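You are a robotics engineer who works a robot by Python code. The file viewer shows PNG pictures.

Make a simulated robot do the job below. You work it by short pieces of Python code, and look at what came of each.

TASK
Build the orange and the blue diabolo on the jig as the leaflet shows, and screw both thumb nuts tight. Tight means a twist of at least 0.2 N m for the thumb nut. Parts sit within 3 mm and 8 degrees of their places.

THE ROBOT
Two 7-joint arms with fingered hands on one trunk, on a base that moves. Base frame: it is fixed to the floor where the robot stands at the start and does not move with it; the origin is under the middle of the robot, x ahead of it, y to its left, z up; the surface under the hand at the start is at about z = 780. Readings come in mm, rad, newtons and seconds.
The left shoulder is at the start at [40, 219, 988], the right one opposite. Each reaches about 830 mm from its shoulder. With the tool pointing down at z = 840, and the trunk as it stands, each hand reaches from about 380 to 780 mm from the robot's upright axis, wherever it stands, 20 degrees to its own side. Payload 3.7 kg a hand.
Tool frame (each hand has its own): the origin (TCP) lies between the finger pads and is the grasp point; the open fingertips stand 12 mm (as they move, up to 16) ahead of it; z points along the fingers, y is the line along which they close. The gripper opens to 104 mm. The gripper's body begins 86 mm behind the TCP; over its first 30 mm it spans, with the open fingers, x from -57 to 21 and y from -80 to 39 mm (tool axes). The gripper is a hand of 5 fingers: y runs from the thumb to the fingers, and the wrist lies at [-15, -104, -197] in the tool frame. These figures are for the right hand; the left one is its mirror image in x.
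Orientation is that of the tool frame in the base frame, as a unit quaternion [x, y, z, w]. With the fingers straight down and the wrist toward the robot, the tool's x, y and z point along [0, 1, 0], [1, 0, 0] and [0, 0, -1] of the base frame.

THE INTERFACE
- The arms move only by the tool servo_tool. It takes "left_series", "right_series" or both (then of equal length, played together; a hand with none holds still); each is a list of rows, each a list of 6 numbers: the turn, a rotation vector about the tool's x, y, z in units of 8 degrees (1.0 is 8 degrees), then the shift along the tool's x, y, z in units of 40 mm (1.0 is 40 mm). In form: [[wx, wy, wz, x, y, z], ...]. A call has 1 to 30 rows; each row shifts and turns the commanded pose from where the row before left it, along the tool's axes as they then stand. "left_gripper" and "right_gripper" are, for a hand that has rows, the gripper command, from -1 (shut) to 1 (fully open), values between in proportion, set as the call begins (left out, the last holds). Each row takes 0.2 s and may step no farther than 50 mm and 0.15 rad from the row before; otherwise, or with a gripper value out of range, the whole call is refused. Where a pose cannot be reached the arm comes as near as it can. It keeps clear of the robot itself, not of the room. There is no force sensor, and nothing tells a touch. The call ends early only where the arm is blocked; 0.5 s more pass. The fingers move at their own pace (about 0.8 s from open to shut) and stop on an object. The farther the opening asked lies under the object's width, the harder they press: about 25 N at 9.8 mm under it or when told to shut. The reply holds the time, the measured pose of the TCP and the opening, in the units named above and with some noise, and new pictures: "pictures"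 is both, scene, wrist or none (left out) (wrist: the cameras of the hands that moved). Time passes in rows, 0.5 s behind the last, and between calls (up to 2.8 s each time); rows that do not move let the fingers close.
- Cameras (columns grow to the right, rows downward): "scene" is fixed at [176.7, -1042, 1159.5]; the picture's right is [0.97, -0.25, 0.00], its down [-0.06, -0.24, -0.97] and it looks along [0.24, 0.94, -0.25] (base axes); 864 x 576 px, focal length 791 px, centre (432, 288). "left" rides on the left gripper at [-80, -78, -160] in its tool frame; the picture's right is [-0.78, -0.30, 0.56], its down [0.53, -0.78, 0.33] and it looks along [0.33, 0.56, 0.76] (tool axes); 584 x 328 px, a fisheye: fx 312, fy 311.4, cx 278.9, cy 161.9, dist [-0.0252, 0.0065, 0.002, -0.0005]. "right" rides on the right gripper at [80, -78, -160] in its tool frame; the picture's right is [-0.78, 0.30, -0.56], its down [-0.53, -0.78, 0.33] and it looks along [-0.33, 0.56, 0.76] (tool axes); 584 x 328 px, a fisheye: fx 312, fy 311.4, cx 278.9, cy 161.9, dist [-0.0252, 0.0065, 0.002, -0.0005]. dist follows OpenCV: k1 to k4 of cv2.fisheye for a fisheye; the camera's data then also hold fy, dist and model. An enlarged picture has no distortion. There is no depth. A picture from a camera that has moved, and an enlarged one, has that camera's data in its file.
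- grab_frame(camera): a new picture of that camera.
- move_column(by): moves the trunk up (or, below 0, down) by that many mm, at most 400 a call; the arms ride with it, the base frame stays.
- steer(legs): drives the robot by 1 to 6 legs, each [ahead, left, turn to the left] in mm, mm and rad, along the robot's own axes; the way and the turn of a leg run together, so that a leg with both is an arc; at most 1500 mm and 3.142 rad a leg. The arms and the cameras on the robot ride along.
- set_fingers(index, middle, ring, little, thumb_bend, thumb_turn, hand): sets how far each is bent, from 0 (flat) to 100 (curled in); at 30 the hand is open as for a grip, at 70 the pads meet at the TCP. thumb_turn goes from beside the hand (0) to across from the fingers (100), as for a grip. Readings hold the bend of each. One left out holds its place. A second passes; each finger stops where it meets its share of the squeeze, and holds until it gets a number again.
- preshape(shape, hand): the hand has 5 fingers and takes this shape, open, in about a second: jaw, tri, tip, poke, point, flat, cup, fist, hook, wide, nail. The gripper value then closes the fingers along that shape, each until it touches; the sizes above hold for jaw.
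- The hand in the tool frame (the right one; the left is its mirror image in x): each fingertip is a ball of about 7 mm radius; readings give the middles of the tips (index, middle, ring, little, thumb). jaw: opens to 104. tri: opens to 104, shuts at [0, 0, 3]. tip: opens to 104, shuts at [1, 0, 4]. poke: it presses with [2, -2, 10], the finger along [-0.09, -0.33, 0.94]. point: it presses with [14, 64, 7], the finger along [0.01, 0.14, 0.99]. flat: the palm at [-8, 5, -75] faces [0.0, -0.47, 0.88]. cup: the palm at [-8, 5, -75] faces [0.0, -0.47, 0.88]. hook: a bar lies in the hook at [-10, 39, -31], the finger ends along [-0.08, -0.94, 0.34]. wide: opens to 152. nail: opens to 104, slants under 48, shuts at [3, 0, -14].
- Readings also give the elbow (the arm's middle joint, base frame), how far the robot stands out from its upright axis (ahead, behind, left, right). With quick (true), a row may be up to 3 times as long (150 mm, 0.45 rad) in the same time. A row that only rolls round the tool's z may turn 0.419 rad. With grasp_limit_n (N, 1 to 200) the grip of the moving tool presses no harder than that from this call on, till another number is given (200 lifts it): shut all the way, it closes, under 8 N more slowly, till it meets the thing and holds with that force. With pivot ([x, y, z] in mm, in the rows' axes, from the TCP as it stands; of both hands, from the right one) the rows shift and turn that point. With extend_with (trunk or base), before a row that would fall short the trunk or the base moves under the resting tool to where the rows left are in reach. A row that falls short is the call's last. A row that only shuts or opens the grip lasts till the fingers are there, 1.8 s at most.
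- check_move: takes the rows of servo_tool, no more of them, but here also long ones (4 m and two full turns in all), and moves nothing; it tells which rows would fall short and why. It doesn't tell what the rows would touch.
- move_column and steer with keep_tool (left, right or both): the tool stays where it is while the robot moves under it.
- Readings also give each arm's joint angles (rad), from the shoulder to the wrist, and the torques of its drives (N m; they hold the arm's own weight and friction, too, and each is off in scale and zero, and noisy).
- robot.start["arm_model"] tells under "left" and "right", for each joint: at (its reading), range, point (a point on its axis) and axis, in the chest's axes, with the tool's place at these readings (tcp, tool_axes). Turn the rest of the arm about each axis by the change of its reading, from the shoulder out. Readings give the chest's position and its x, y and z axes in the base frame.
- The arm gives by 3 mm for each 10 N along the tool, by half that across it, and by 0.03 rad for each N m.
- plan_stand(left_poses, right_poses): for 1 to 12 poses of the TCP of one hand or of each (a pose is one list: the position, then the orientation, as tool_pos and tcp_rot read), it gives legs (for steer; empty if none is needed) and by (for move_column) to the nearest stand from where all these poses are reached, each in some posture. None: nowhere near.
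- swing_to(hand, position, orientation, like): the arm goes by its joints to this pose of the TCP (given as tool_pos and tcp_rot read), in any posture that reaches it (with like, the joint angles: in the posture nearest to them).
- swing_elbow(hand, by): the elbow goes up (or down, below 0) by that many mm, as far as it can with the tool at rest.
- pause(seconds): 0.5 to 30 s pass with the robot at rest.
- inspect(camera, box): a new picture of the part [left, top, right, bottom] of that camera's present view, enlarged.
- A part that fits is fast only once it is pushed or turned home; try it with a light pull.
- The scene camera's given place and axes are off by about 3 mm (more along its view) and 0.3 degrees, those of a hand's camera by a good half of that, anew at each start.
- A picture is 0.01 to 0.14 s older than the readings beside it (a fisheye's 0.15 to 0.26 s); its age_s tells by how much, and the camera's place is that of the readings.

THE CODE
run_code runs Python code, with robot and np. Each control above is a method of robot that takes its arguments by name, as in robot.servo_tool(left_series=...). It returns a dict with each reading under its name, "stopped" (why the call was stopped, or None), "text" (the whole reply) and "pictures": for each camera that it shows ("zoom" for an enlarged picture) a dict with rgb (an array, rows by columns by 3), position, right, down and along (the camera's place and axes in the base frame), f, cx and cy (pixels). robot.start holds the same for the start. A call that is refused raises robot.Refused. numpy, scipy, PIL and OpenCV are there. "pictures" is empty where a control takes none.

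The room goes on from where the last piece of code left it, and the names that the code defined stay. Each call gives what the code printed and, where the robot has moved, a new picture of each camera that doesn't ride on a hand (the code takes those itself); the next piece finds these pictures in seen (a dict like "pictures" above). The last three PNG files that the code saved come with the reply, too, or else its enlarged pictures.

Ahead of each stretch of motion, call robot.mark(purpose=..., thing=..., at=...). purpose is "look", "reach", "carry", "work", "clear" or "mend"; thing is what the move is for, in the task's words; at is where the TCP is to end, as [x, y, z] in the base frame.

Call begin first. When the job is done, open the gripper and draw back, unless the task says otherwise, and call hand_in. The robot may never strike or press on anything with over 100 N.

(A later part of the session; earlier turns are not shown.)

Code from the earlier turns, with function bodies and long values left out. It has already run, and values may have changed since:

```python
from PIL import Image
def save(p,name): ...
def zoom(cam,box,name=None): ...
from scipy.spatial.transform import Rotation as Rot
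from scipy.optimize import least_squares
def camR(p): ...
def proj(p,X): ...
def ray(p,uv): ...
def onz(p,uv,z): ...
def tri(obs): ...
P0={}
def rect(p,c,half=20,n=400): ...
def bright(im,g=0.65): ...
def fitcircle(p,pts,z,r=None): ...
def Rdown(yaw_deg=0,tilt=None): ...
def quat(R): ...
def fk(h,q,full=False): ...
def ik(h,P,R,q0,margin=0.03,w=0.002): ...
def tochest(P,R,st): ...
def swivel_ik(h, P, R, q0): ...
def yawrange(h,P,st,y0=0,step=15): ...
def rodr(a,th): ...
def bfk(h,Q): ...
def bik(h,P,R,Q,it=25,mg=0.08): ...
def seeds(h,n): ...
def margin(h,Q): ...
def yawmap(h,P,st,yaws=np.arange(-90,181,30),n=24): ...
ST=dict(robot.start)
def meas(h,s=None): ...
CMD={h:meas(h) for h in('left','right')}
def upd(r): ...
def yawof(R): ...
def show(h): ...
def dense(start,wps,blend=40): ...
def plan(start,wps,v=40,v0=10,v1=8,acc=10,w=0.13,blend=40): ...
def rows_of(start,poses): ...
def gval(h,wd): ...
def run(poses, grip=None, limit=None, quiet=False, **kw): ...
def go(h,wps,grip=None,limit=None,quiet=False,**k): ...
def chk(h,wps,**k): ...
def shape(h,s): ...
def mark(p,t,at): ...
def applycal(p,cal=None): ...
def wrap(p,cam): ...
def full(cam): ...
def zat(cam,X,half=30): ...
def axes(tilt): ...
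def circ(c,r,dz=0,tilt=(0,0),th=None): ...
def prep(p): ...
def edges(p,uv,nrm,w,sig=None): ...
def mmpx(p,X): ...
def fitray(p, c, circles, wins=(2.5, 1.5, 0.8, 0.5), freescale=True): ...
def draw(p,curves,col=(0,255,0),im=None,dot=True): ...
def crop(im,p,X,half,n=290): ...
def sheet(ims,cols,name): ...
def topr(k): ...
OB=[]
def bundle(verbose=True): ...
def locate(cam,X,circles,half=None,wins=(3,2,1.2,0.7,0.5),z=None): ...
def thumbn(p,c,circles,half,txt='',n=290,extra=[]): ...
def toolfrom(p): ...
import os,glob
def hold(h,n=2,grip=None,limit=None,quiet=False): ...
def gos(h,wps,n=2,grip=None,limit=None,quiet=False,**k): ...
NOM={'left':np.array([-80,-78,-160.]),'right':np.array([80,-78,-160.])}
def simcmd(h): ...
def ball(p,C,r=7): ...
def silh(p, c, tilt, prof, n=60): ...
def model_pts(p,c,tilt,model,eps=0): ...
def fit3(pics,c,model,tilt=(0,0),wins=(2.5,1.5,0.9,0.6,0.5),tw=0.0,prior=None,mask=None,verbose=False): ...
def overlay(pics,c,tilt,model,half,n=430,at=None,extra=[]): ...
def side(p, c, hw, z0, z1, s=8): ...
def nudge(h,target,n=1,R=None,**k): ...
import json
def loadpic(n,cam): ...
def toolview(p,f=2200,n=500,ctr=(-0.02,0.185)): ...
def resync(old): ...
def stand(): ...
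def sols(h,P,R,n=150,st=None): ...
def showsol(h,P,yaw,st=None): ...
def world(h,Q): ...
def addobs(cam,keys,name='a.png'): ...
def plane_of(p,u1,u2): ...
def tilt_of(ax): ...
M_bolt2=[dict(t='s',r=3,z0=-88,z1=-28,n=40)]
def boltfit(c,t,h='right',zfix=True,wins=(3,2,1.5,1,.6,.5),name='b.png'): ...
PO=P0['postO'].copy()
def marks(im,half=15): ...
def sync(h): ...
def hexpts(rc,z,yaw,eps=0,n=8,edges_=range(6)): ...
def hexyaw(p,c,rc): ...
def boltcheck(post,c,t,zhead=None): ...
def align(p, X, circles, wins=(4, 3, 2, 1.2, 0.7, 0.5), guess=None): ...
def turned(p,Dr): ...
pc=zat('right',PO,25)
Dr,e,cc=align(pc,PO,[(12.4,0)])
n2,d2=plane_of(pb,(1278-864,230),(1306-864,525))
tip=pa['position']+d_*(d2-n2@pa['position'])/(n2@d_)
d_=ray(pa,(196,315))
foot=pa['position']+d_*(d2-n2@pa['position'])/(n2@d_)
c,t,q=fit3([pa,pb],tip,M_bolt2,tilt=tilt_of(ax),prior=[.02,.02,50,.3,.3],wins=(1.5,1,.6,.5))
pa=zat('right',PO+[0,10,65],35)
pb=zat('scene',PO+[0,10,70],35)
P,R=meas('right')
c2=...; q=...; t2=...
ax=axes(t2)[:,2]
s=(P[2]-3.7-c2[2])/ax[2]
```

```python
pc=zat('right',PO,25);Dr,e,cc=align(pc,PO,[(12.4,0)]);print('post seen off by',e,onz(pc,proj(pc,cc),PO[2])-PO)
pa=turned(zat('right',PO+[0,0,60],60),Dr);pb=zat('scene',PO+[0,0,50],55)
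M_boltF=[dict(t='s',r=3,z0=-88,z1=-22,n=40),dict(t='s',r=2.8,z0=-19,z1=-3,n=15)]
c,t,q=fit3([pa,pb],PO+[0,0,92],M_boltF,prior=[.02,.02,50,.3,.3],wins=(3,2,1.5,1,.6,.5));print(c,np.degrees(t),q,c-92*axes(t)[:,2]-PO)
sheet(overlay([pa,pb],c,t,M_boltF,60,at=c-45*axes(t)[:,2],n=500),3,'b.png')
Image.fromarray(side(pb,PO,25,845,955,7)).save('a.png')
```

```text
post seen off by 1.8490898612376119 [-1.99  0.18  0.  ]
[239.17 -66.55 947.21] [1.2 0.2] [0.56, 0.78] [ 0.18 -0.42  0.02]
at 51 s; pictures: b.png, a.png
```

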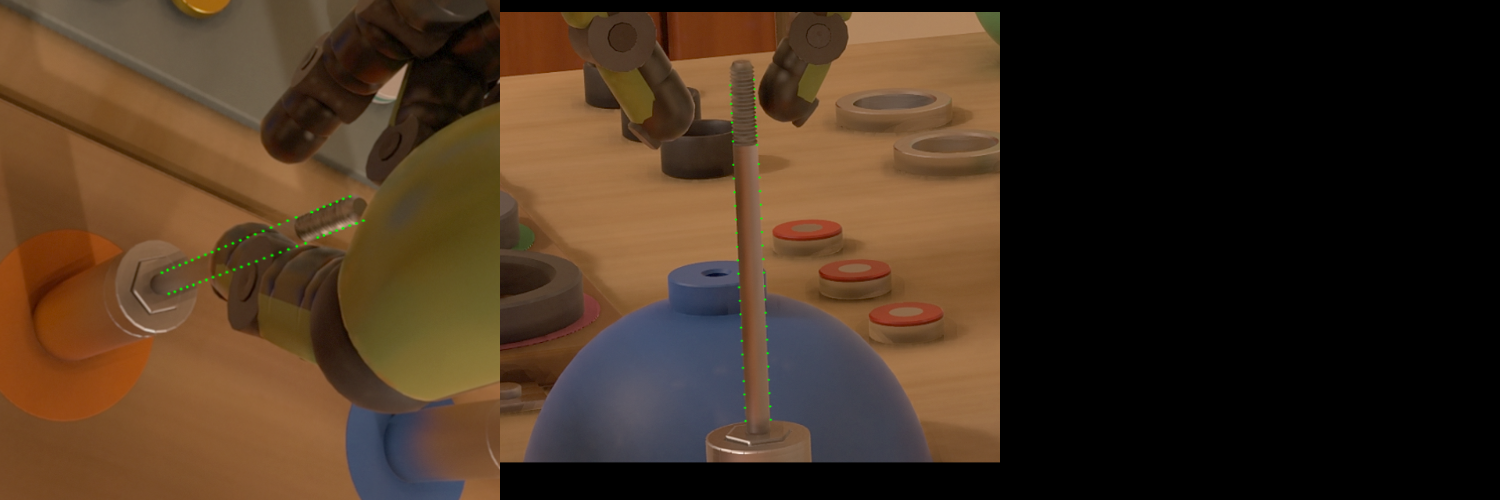

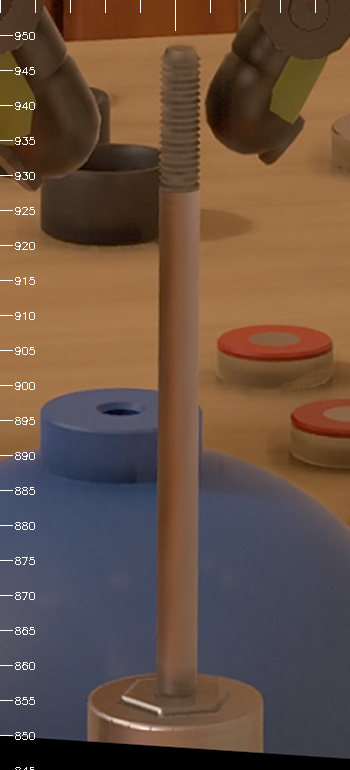

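```python
P,R=CMD['right'];D1=P0['disc1']
mark('clear','bolt',P+[0,0,35]);
mark('reach','white disc',D1+[0,0,2])
gos('right',[(P+[0,0,42],R,20),([330,-100,960],Rdown(25)),(D1+[0,0,45],Rdown(35))],n=0,v=40)
shape('right','tri')
ims=[]
for k in('disc2','coneU1','coneD2','spool2','nut2','wash2'):
    q=zat('scene',P0[k]-[0,0,5],22);ims.append(side(q,P0[k],22,778,812,10))
sheet(ims,3,'a.png')
```

```text
right t 54.1 pos [ 407.3 -133.6  843.1] err [-1.47  0.67  0.57] rot err deg [ 0.05  0.1  -0.54] yaw 34.5 w 17.5 q [1.604, 0.698, -1.447, 1.637, 1.381, -1.107, 0.377] elb [145.1, -427.9, 1002.6] chest z 988.5
right tri 95.7 [30.0, 35.0, 95.0, 96.0, 34.0, 98.0] [[7.9, 57.6, 3.4], [-9.6, 52.2, 4.4], [-24.9, -6.7, -56.3], [-36.8, -8.3, -61.9], [0.8, -58.8, 1.6]]
at 55 s; pictures: scene, a.png
```

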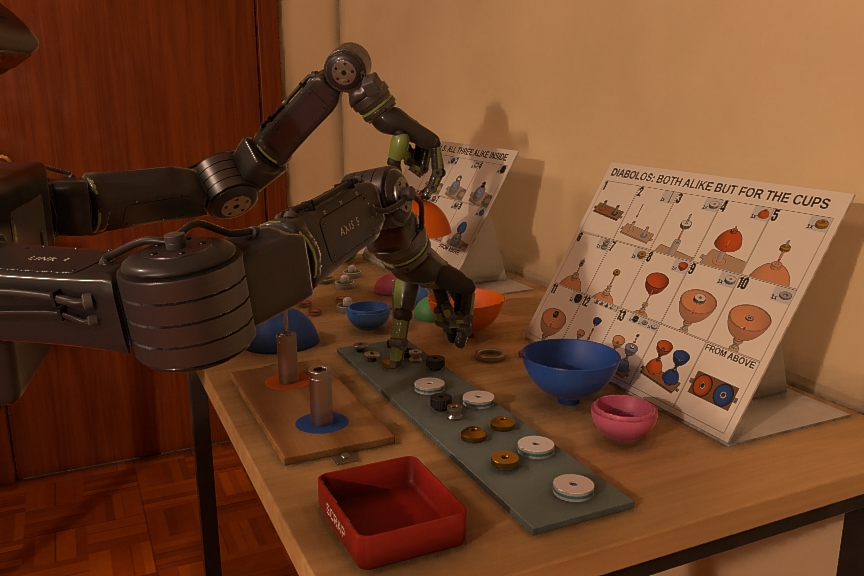

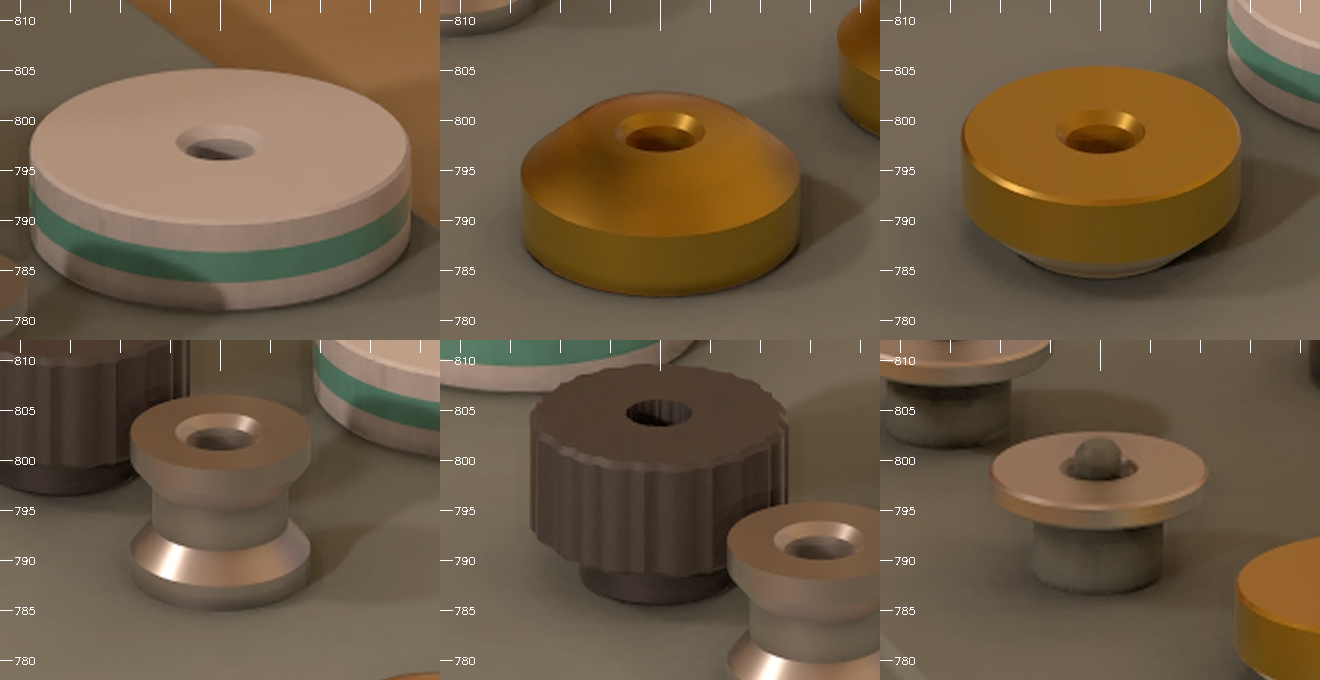

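```python
CIRC={'disc':[(19,0),(4.4,0)],'coneD':[(13.9,0),(4.5,0)],'coneU':[(14,-4),(4.5,0)],'spool':[(9,0),(4.3,0)],'wash':[(10.9,0),(4.0,0)],'nut':[(12.7,0),(3.3,0)],'cupBd':[(14,0),(4.5,0)]}
ZTOP={'disc':797.7,'coneD':798.9,'coneU':799.0,'spool':802.9,'wash':799.2,'nut':804.4,'cupBd':842.8}
def kind(k): return next(a for a in CIRC if k.startswith(a))
def find(h,k,X=None,wins=(4,3,2,1.2,0.7,0.5)):
    kd=kind(k);X=np.r_[(P0[k] if X is None else X)[:2],ZTOP[kd]]
    Xn,p,c,res=locate(h,X,CIRC[kd],wins=wins);P,R=meas(h)
    print(k,'seen',Xn,'vs map',Xn[:2]-P0[k][:2],'res %.2f'%res,'in tool',R.T@(Xn-P))
    return Xn,thumbn(p,c,CIRC[kd],CIRC[kd][0][0]+14,k,400)
X,im1=find('right','disc1')
print('sync',sync('right'))
R=Rdown(35);G=X+0.8*R[:,1];G[2]=802.0
gos('right',[(G,R)],n=1,grip=50,v=14,v0=8,v1=3,acc=5)
print(ST['right_fingertips'])
X,im2=find('right','disc1',X)
pb=zat('scene',X,35)
sheet([im1,im2],2,'a.png');Image.fromarray(side(pb,P0['disc1'],45,770,830,10)).save('b.png')
```

```text
disc1 seen [ 407.33 -134.39  797.7 ] vs map [-1.44 -0.12] res 0.09 in tool [-0.81 -0.4  45.4 ]
sync [ 0.75  0.6  -0.29]
right t 56.9 pos [ 407.9 -134.3  801. ] err [-0.09 -0.37 -1.  ] rot err deg [0.   0.26 0.08] yaw 35.1 w 50.2 q [1.525, 0.709, -1.468, 1.648, 1.319, -1.038, 0.377] elb [141.4, -428.7, 976.9] chest z 988.5
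[[9.6, 32.6, 4.3], [-9.4, 31.8, 4.1], [-24.9, -7.1, -55.0], [-36.4, -7.8, -61.0], [-0.2, -33.6, 2.7]]
disc1 seen [ 408.34 -135.42  797.7 ] vs map [-0.43 -1.14] res 0.10 in tool [-1.17 -0.27  3.3 ]
at 57 s; pictures: scene, a.png, b.png
```

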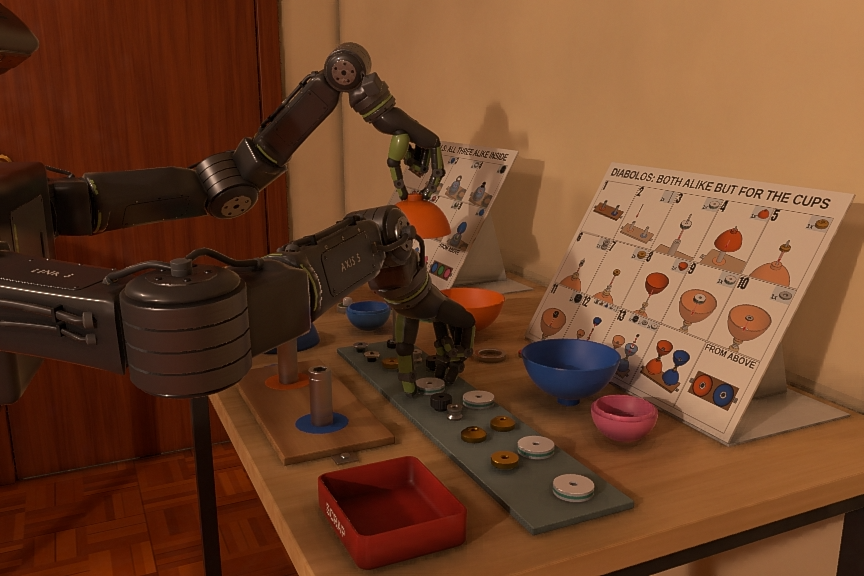

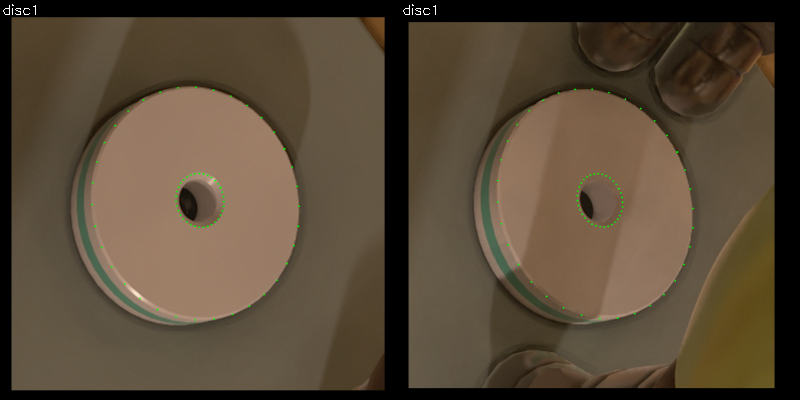

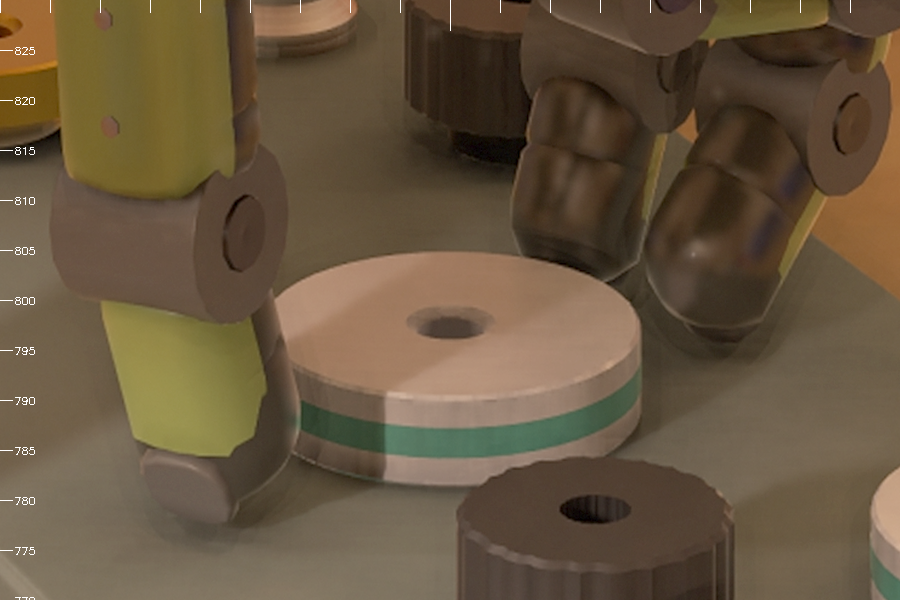

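```python
hold('right',4,grip=0,limit=6)
print(ST['right_fingertips'])
P,R=meas('right');a=toolview(zat('right',P,35),ctr=(-0.02,0.185),n=430,f=1300)
mark('carry','white disc',PO+[0,0,35])
P,R=CMD['right']
gos('right',[(P+[0,0,20],R)],n=1,v=8,v0=4,v1=8,acc=4)
print(ST['right_fingertips'])
P,R=meas('right');b=toolview(zat('right',P,35),ctr=(-0.02,0.185),n=430,f=1300)
sheet([a,b],2,'a.png');pb=zat('scene',P,35);Image.fromarray(side(pb,P,45,790,850,10)).save('b.png')
```

```text
right t 58.8 pos [ 408.  -134.2  801.5] err [ 0.01 -0.27 -0.5 ] rot err deg [0.   0.26 0.08] yaw 35.1 w 30.9 q [1.525, 0.707, -1.468, 1.646, 1.319, -1.038, 0.375] elb [141.4, -428.7, 976.9] chest z 988.5
[[7.5, 21.8, 4.0], [-8.8, 22.1, 3.9], [-23.6, -6.6, -63.9], [-36.2, -7.2, -68.3], [-0.2, -25.1, 2.9]]
right t 60.1 pos [ 407.1 -135.6  822.2] err [-0.89 -1.67  0.2 ] rot err deg [0.   0.26 0.08] yaw 35.1 w 26.2 q [1.557, 0.705, -1.445, 1.642, 1.351, -1.079, 0.365] elb [142.5, -428.5, 988.7] chest z 988.5
[[8.9, 18.5, 4.6], [-9.1, 19.2, 4.5], [-25.2, -5.2, -63.7], [-36.5, -6.1, -69.1], [0.0, -20.5, 1.6]]
at 60 s; pictures: scene, a.png, b.png
```

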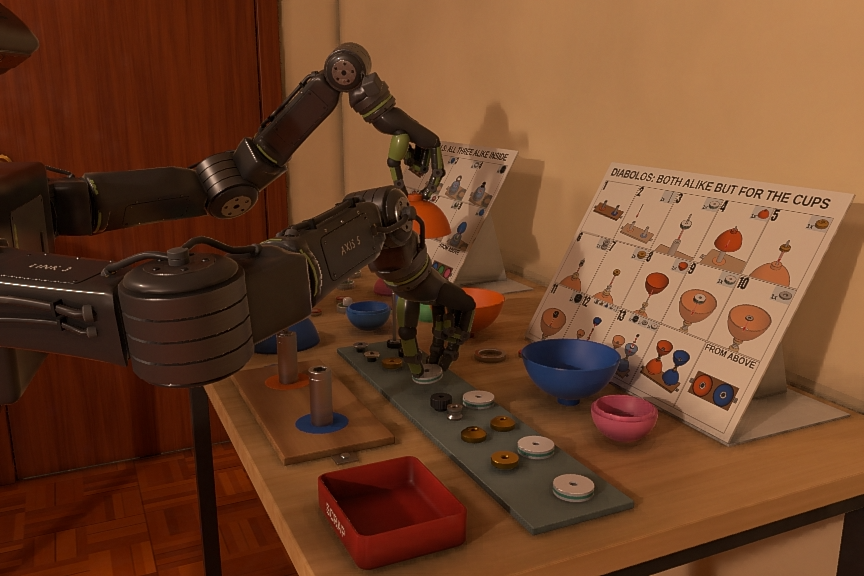

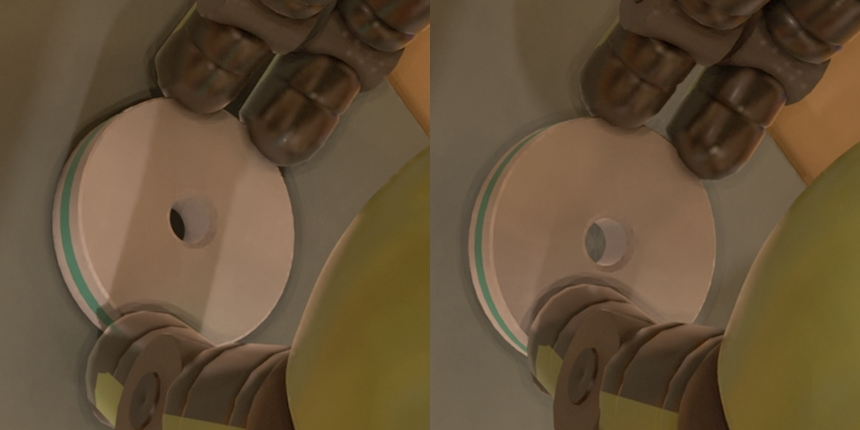

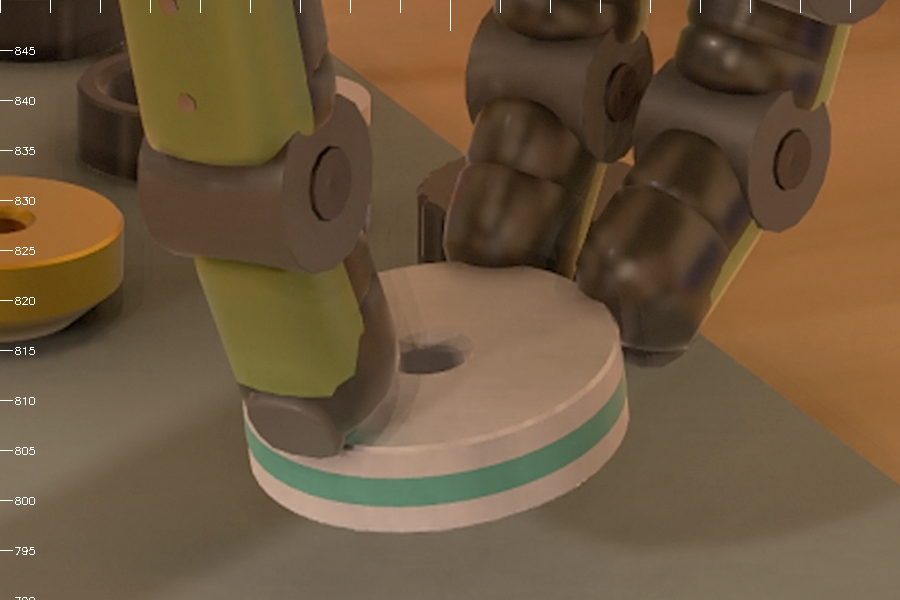

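```python
mark('mend','white disc',[408,-134,808])
P,R=meas('right');a=toolview(zat('right',P,45),ctr=(-0.02,0.185),n=430,f=1000)
P,R=CMD['right']
gos('right',[(P+[0,0,-11],R)],n=0,v=11,v0=11,v1=11)
hold('right',1,grip=50)
P,R=meas('right');b=toolview(zat('right',P,45),ctr=(-0.02,0.185),n=430,f=1000)
sheet([a,b],2,'a.png');pb=zat('scene',P,35);Image.fromarray(side(pb,P,45,770,830,10)).save('b.png')
```

```text
right t 61.6 pos [ 406.6 -135.7  812.5] err [-1.39 -1.77  1.5 ] rot err deg [0.   0.26 0.08] yaw 35.1 w 26.2 q [1.55, 0.709, -1.473, 1.646, 1.34, -1.047, 0.374] elb [137.2, -432.4, 987.6] chest z 990.0
right t 63.1 pos [ 406.5 -135.3  812.4] err [-1.49 -1.37  1.4 ] rot err deg [0.   0.26 0.08] yaw 35.1 w 50.0 q [1.55, 0.709, -1.473, 1.646, 1.339, -1.047, 0.375] elb [137.2, -432.4, 987.6] chest z 990.0
at 63 s; pictures: scene, a.png, b.png
```

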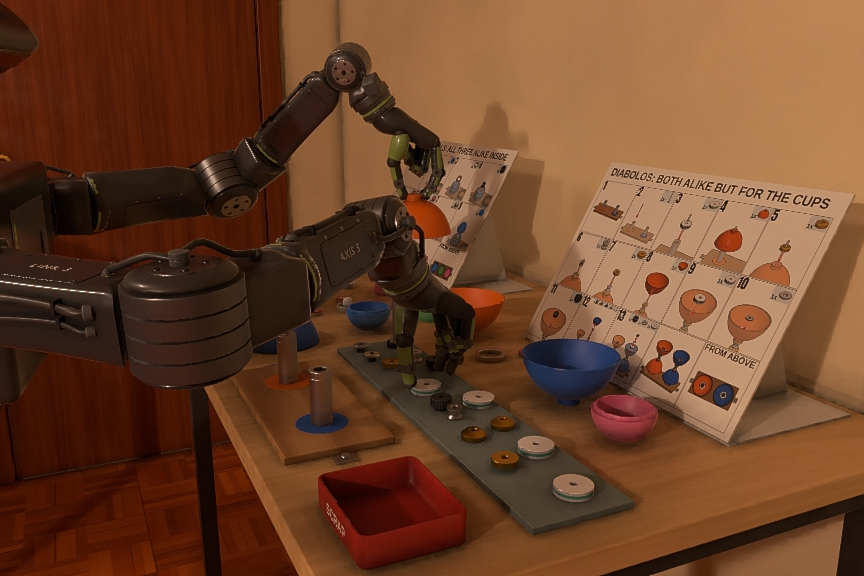

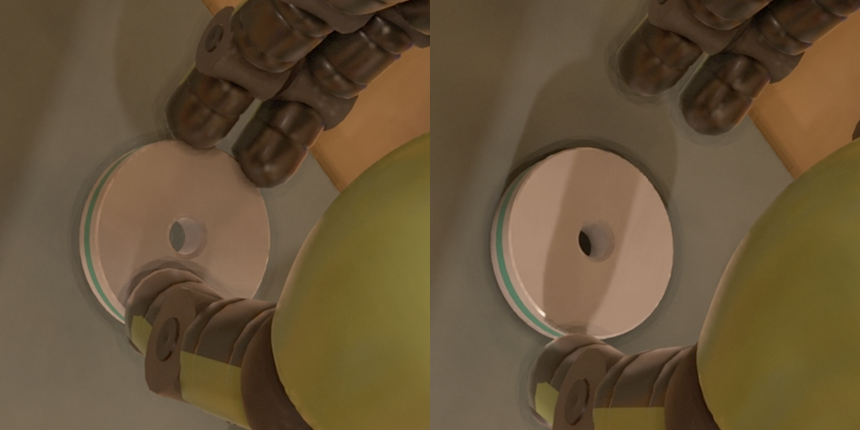

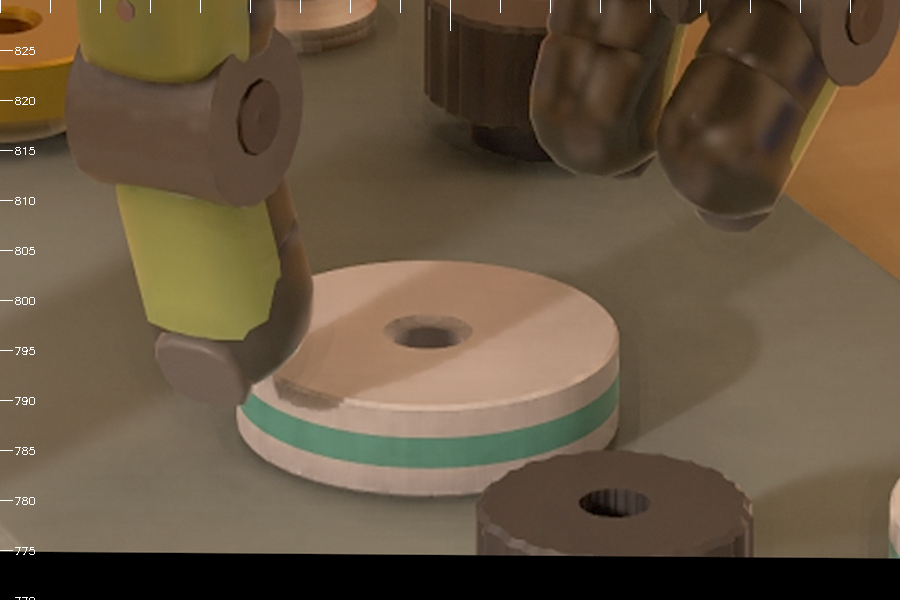

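```python
pn=zat('left',meas('left')[0],30)
sheet([toolview(loadpic(172,'left'),ctr=(0.02,0.185),n=430,f=1700),toolview(pn,ctr=(0.02,0.185),n=430,f=1700)],3,'a.png');print(ST['left_fingertips'])
shape('right','nail')
hold('right',1,grip=48)
print(ST['right_fingertips'],ST['right_bend'])
X,im1=find('right','disc1',[406,-136,0])
P,R=meas('right');pb=zat('scene',P,45);Image.fromarray(side(pb,X,50,775,850,10)).save('b.png')
Image.fromarray(bright(zat('right',P,55)['rgb'])).save('c.png')
```

```text
[[-8.9, 12.3, 3.1], [9.3, 11.3, 2.8], [24.5, -4.1, -64.6], [36.4, -5.0, -71.1], [1.8, -21.9, 3.0]]
right nail 96.8 [31.0, 90.0, 95.0, 96.0, 33.0, 97.0] [[0.5, 56.6, 2.6], [-9.3, -2.5, -43.2], [-25.0, -7.2, -56.3], [-35.8, -7.5, -61.3], [-0.3, -59.0, 2.1]]
right t 66.1 pos [ 406.5 -135.3  812.5] err [-1.49 -1.37  1.5 ] rot err deg [0.   0.26 0.08] yaw 35.1 w 48.0 q [1.55, 0.709, -1.473, 1.646, 1.339, -1.047, 0.375] elb [137.2, -432.4, 987.6] chest z 990.0
[[0.2, 31.6, -13.0], [-9.2, -4.1, -46.6], [-25.7, -7.2, -54.9], [-35.9, -8.0, -60.7], [1.1, -32.4, -13.3]] [60.0, 93.0, 95.0, 96.0, 38.0, 100.0]
disc1 seen [ 404.15 -137.65  797.7 ] vs map [-4.62 -3.38] res 0.16 in tool [-0.61 -3.22 14.81]
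at 66 s; pictures: scene, a.png, b.png, c.png
```

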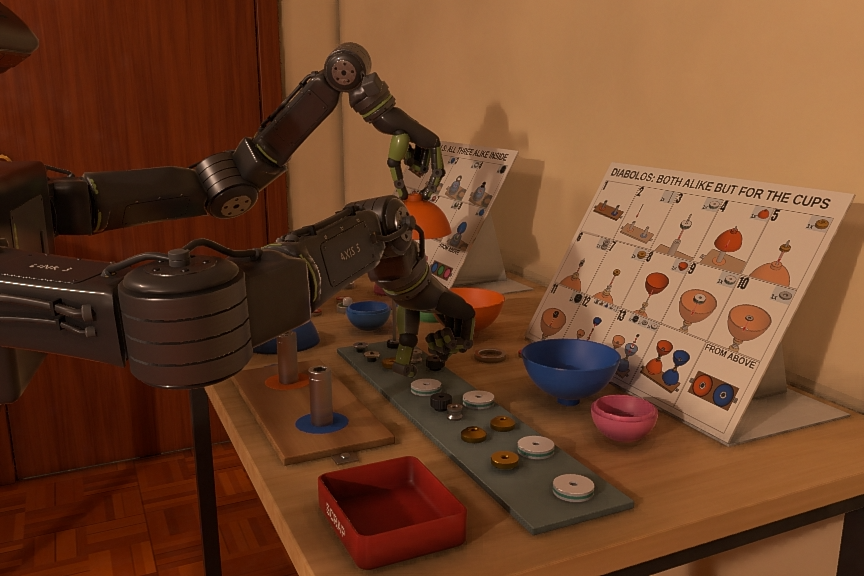

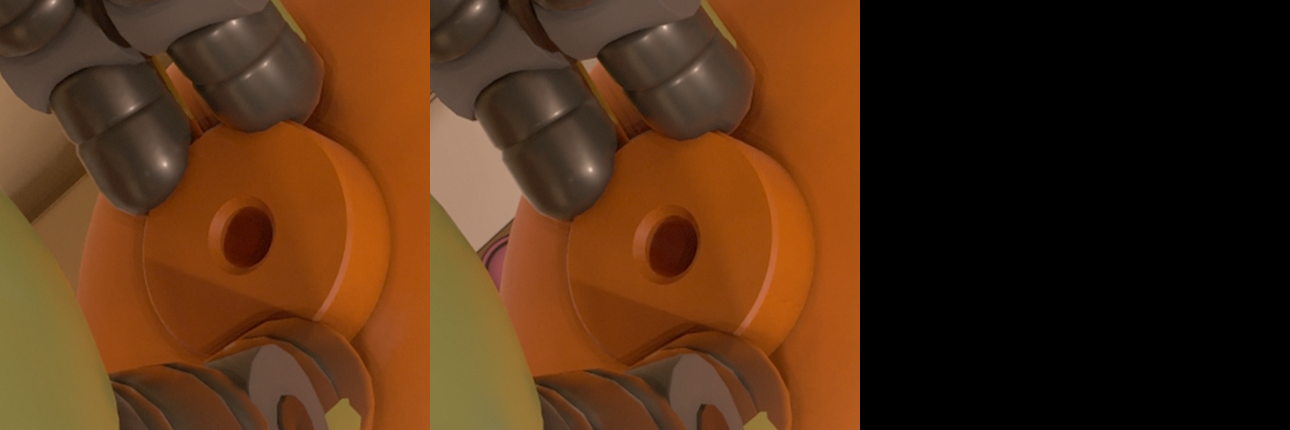

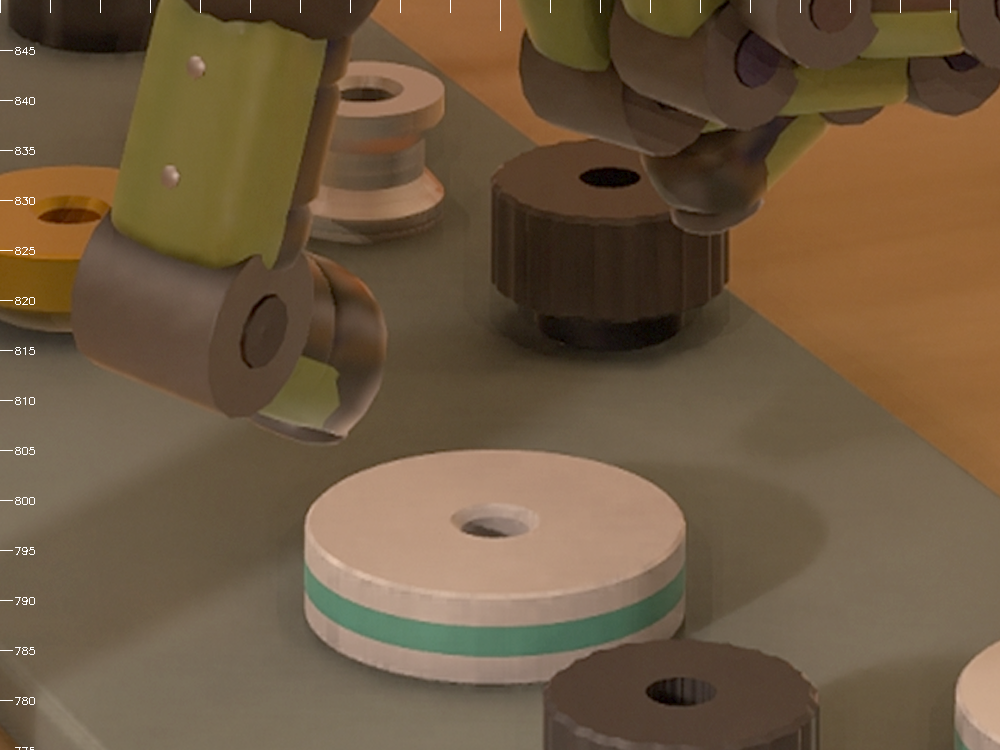

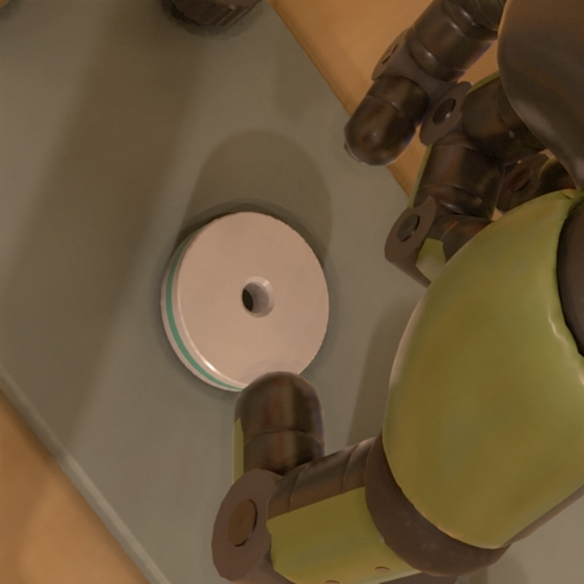

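```python
print('sync',sync('right'))
R=Rdown(-5);G=np.r_[X[:2],790.0]+0.4*R[:,1]-0.6*R[:,0]
print(chk('right',[(G+[0,0,14],R),(G,R)]))
mark('reach','white disc',G)
gos('right',[(G+[0,0,14],R,6),(G,R)],n=1,v=10,v0=6,v1=3,acc=4,w=0.14)
X,im1=find('right','disc1',X)
P,R=meas('right');pb=zat('scene',X,45);Image.fromarray(side(pb,X,50,775,835,11)).save('b.png')
Image.fromarray(im1).save('a.png')
```

```text
sync [-0.86 -0.58  0.3 ]
every row is in reach
right fingertips at the last pose, as now bent (base frame): [[436.0, -140.0, 804.0], [400.0, -147.0, 837.0], [396.0, -163.0, 845.0], [394.0, -174.0, 851.0], [373.0, -135.0, 803.0]]
right t 68.0 pos [ 405.1 -139.5  789.6] err [ 0.6  -1.22 -0.4 ] rot err deg [ 0.17  0.15 -0.03] yaw -5.0 w 48.0 q [1.576, 0.604, -1.566, 1.747, 0.96, -1.374, 1.292] elb [158.4, -405.0, 986.1] chest z 984.5
disc1 seen [ 401.97 -134.85  797.7 ] vs map [-6.8  -0.58] res 0.13 in tool [ 4.38 -3.55 -8.08]
at 68 s; pictures: scene, b.png, a.png
```

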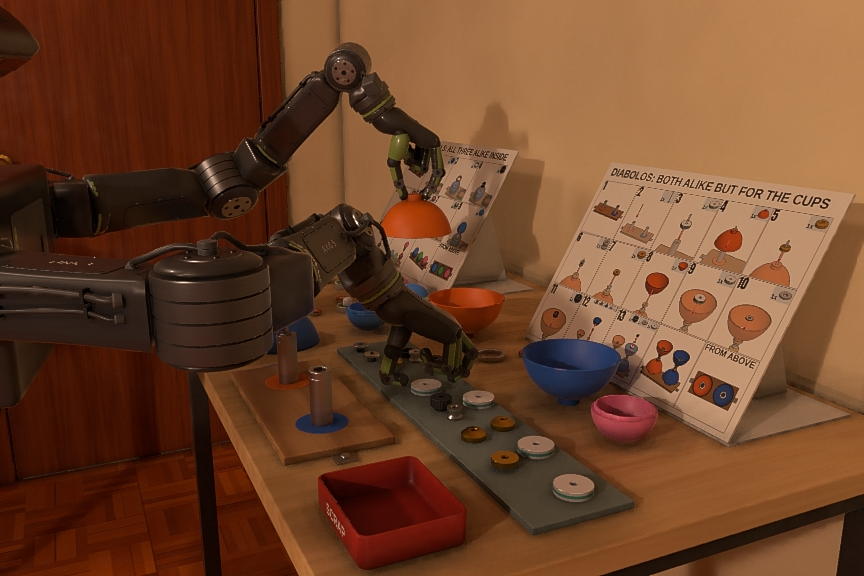

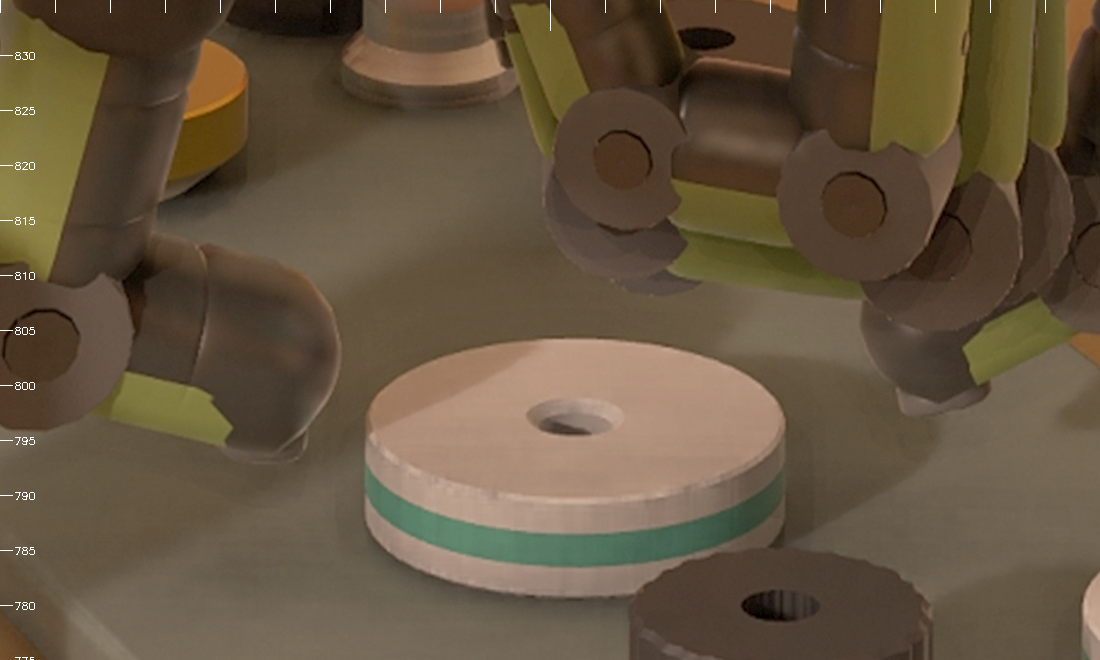

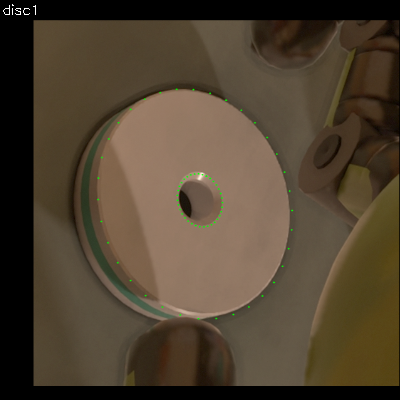

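```python
def orth(M):
    u,s,vt=np.linalg.svd(M);return u@vt
NOMR={'right':orth(np.array([[-0.777,0.2965,-0.556],[-0.5345,-0.777,0.3325],[-0.333,0.5555,0.762]])),'left':orth(np.array([[-0.777,-0.2965,0.556],[0.5345,-0.777,0.3325],[0.333,0.5555,0.762]]))}
def toolfrom(p):
    h=p['cam'];R=camR(p['raw']).T@NOMR[h];return p['raw']['position']-R@NOM[h],R
p=full('right');Pc,Rc=toolfrom(p);print('cam-derived',Pc,'reading',meas('right')[0],'cmd',CMD['right'][0],'simcmd',simcmd('right'),np.degrees(Rot.from_matrix(Rc@CMD['right'][1].T).as_rotvec()),p['age_s'])
seenp=set()
for o in OB:
    p=o['p']
    if p['cam']!='scene' and tuple(p['raw']['position']) not in seenp:
        seenp.add(tuple(p['raw']['position']));print(p['cam'],toolfrom(p)[0],p['tool'][0])
last=None
for f in sorted(glob.glob('pics/*_right.json')):
    d=json.load(open(f));q={'cam':'right','raw':{k:np.array(d[k]) for k in('position','right','down','along')}}
    a=toolfrom(q)
    if last is None or np.abs(a[0]-last).max()>0.01: print(f,a[0],'yaw %.2f'%yawof(a[1]),np.degrees(a[1][:2,2]),d.get('age_s'))
    last=a[0]
```

```text
cam-derived [ 406.28 -138.75  789.24] reading [ 405.1 -139.5  789.6] cmd [ 404.5  -138.28  790.  ] simcmd [ 404.95 -138.14  790.36] [0.03 0.01 0.05] 0.177
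right [ 395.   -311.73 1048.17] [ 394.3 -310.7 1047. ]
left [ 570.19  150.57 1056.38] [ 571.3  150.1 1056.1]
right [410.77   0.96 916.23] [410.7  -0.1 915.3]
pics/000_right.json [ 395.   -311.73 1048.17] yaw 0.04 [-0.02  0.  ] 0.174
pics/122_right.json [ 395.03 -310.59 1047.41] yaw -0.02 [-0.05  0.08] 0.187
pics/184_right.json [410.77   0.96 916.23] yaw 35.02 [-0.08 -0.21] 0.182
pics/201_right.json [407.41   1.07 879.3 ] yaw 35.10 [ 0.03 -0.12] 0.184
pics/210_right.json [407.41   1.14 879.4 ] yaw 35.10 [ 0.03 -0.09] 0.199
pics/219_right.json [396.26  16.94 880.32] yaw 35.19 [  8.1  -10.36] 0.177
pics/227_right.json [397.45  14.98 879.9 ] yaw 35.22 [  8.05 -10.37] 0.184
pics/233_right.json [240.68 -64.31 958.68] yaw 35.15 [ 0.19 -0.  ] 0.205
pics/246_right.json [237.35 -66.4  953.37] yaw 4.92 [3.55 1.61] 0.198
pics/255_right.json [237.94 -65.55 943.6 ] yaw 5.03 [3.54 1.57] 0.192
pics/261_right.json [238.24 -66.06 933.87] yaw 5.01 [3.48 1.51] 0.188
pics/270_right.json [235.5  -50.79 938.1 ] yaw 5.04 [3.55 1.51] 0.174
pics/290_right.json [ 406.25 -133.48  844.47] yaw 35.09 [-0.09 -0.13] 0.195
pics/294_right.json [ 407.57 -135.61  802.32] yaw 35.04 [-0.15 -0.03] 0.205
pics/300_right.json [ 407.61 -135.52  802.75] yaw 35.04 [-0.14 -0.04] 0.18
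pics/303_right.json [ 407.58 -136.12  824.12] yaw 35.23 [-0.17 -0.13] 0.175
pics/311_right.json [ 408.03 -134.92  812.64] yaw 35.14 [-0.14 -0.03] 0.196
pics/320_right.json [ 408.04 -135.03  812.75] yaw 35.13 [-0.14 -0.03] 0.174
pics/329_right.json [ 406.28 -138.75  789.24] yaw -4.95 [-0.01  0.03] 0.177
at 68 s; pictures: scene
```

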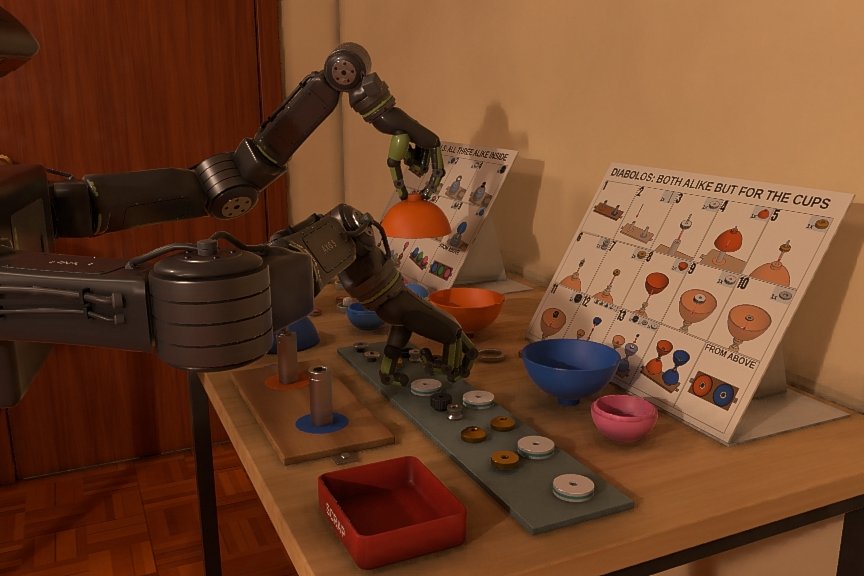

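```python
save(full('right'),'b.png')
n0=len(OB)
addobs('right',['spool1','coneD1','wash1','wash2','nut1','cupBd','cupOu','postB','postO','disc2','cupBu'])
```

```text
45 spool1 [-2.16 -0.47  0.  ] dr -0.16
46 coneD1 [-1.37 -0.03  0.  ] dr -0.39
not in view wash1
47 wash2 [-0.87 -1.14  0.  ] dr -0.17
48 nut1 [-2.2   0.61  0.  ] dr -0.65
not in view cupBd
not in view cupOu
not in view postB
not in view postO
49 disc2 [-1.33  0.8   0.  ] dr -0.22
50 cupBu [-1.33  1.51  0.  ] dr 0.58
at 68 s; pictures: b.png, a.png
```

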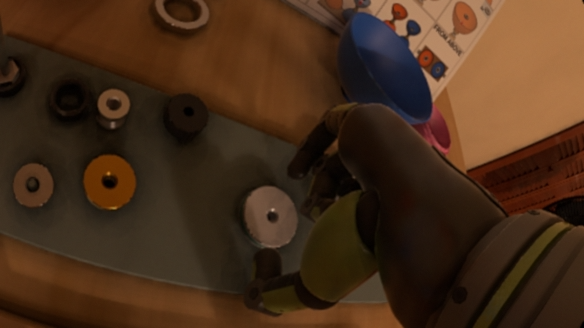

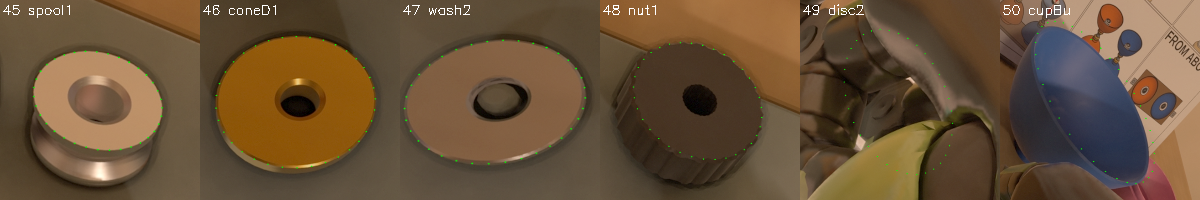

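```python
for i in(49,50): OB[i]['bad']=True
def fitq(p,X,circles,wins=(4,3,2,1.2,0.7,0.5)):
    c,dr,res=fitray(p,X,circles,wins,freescale=True)
    th=np.linspace(0,2*np.pi,90,endpoint=False);r,dz=circles[0]
    uv=proj(p,circ(c,r+dr,dz,th=th));tn=proj(p,circ(c,r+dr,dz,th=th+.01))-uv;tn/=np.linalg.norm(tn,axis=1)[:,None]
    s=mmpx(p,c);o,st=edges(p,uv,np.c_[tn[:,1],-tn[:,0]],max(2,0.8*s))
    return c,dr,float(((np.abs(o)/s<0.25)&(st>1.2)).mean())
GONE={'cupOd','disc1'}
def pnp(h,keys=None,show_=True,qmin=0.55,name=None):
    p0=full(h);obs=[];ims=[]
    for k in keys or [k for k in P0 if k not in GONE and not k.startswith(('bolt','cupOu','cupBu','coneU'))]:
        X=P0[k];r=topr(k);uv=proj(p0,X)
        if not(12<uv[0]<572 and 12<uv[1]<316) or (X-p0['position'])@p0['along']<0: continue
        p=zat(h,X,max(r+10,22));c,dr,q=fitq(p,X,[(r,0)])
        good=q>=qmin and abs(dr)<0.06*r+0.2
        ims.append(thumbn(p,c,[(r+dr,0)],max(r+6,16),f'{k} {q:.2f} {"ok" if good else "--"}',200))
        if good: d=c-p['position'];obs.append((k,X,d/np.linalg.norm(d)))
    Pc,Rc=toolfrom(p0);Pm=(Pc+meas(h)[0]+CMD[h][0])/3;C=p0['position']
    def f(x):
        Rr=Rot.from_rotvec(x[:3]);Cn=Pc+x[3:]+Rr.apply(C-Pc)
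        e=[np.cross(X-Cn,Rr.apply(d))/0.2 for k,X,d in obs]
        return np.concatenate(e+[x[:3]/0.005,(Pc+x[3:]-Pm)/2.0])
    s=least_squares(f,np.zeros(6),x_scale=[.005]*3+[1]*3);x=s.x;cov=np.linalg.inv(s.jac.T@s.jac)
    Pt=Pc+x[3:];Rt=Rot.from_rotvec(x[:3]).as_matrix()@Rc
    if show_: print('pnp',[o[0] for o in obs],'true TCP',Pt,'-cmd',Pt-CMD[h][0],'sd',np.sqrt(np.diag(cov))[3:],'rot',np.degrees(x[:3]),'res',np.abs(s.fun[:-6]).max()*0.2 if obs else None)
    if name and ims: sheet(ims,6,name)
    def fix(p):
        q=turned(p,Rot.from_rotvec(x[:3]).as_matrix());q['position']=Pt+Rot.from_rotvec(x[:3]).apply(p['position']-Pc);return q
    return Pt,Rt,fix
Pt,Rt,fix=pnp('right')
p=fix(zat('right',X,30));c,dr,q=fitq(p,[404,-137.5,797.7],CIRC['disc']);Xd=onz(p,proj(p,c),797.7);print(Xd,dr,q)
ps_=zat('scene',Xd,30);c2,dr,q=fitq(ps_,Xd,CIRC['disc']);print(tri([(p,proj(p,c)),(ps_,proj(ps_,c2))]),dr,q)
```

```text
pnp ['coneD1', 'spool1', 'nut1', 'wash2'] true TCP [ 406.17 -138.92  792.25] -cmd [ 1.67 -0.64  2.25] sd [0.32 0.12 0.6 ] rot [ 0.18  0.11 -0.21] res 0.13829197669969062
[ 403.34 -136.24  797.7 ] -0.028171218860570005 0.8888888888888888
(array([ 403.72, -136.46,  797.42]), array([0.23, 0.23])) -0.02381497818053833 0.6666666666666666
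at 68 s; pictures: 354_zoom.png, 355_zoom.png, 356_zoom.png
```

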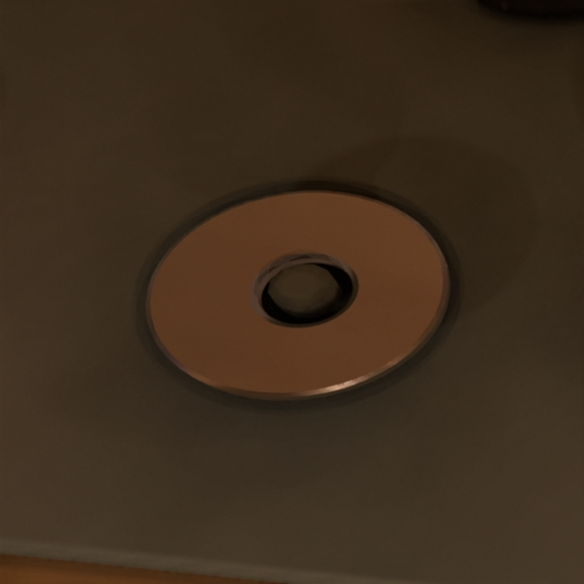

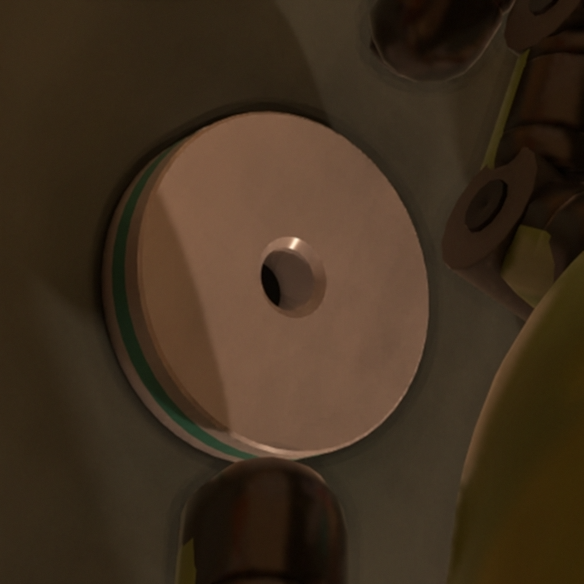

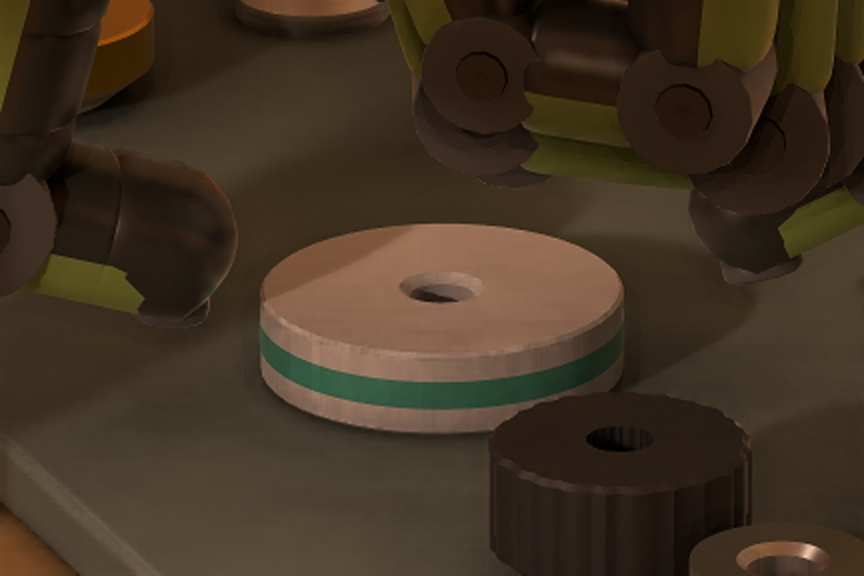

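```python
off=Pt-CMD['right'][0];R=Rdown(-5);Xd=np.array([403.5,-136.3,797.7])
G=np.r_[Xd[:2],799.6]+0.6*R[:,1]-off
go('right',[(G+[0,0,14],R)],v=12,v0=12,v1=12,quiet=True)
shape('right','tri')
gos('right',[(G+[0,0,11],R),(G,R)],n=1,grip=46,v=4,v0=3,v1=3)
print(ST['right_fingertips'])
Pt,Rt,fix=pnp('right');print('disc in tool',Rt.T@(Xd-Pt))
pb=zat('scene',Xd,45);Image.fromarray(side(pb,Xd,50,775,835,11)).save('b.png')
```

```text
right tri 94.8 [31.0, 32.0, 95.0, 96.0, 35.0, 97.0] [[9.1, 58.0, 2.7], [-9.3, 55.9, 3.5], [-25.7, -7.2, -54.9], [-37.4, -8.1, -61.4], [1.0, -59.0, 1.8]]
right t 71.6 pos [ 404.2 -136.1  799.8] err [ 1.77 -0.38  2.45] rot err deg [ 0.17  0.15 -0.03] yaw -5.0 w 42.5 q [1.583, 0.597, -1.545, 1.749, 0.972, -1.396, 1.286] elb [161.0, -403.0, 989.1] chest z 984.3
[[9.0, 28.3, 4.4], [-9.0, 29.4, 3.9], [-25.8, -7.6, -56.4], [-35.6, -8.3, -62.1], [0.3, -29.2, 3.0]]
pnp ['coneD1', 'spool1', 'nut1', 'wash2'] true TCP [ 403.83 -134.82  799.52] -cmd [1.4  0.9  2.17] sd [0.32 0.11 0.6 ] rot [ 0.08  0.11 -0.07] res 0.15968737406661226
disc in tool [-1.51 -0.19  1.82]
at 72 s; pictures: scene, b.png
```

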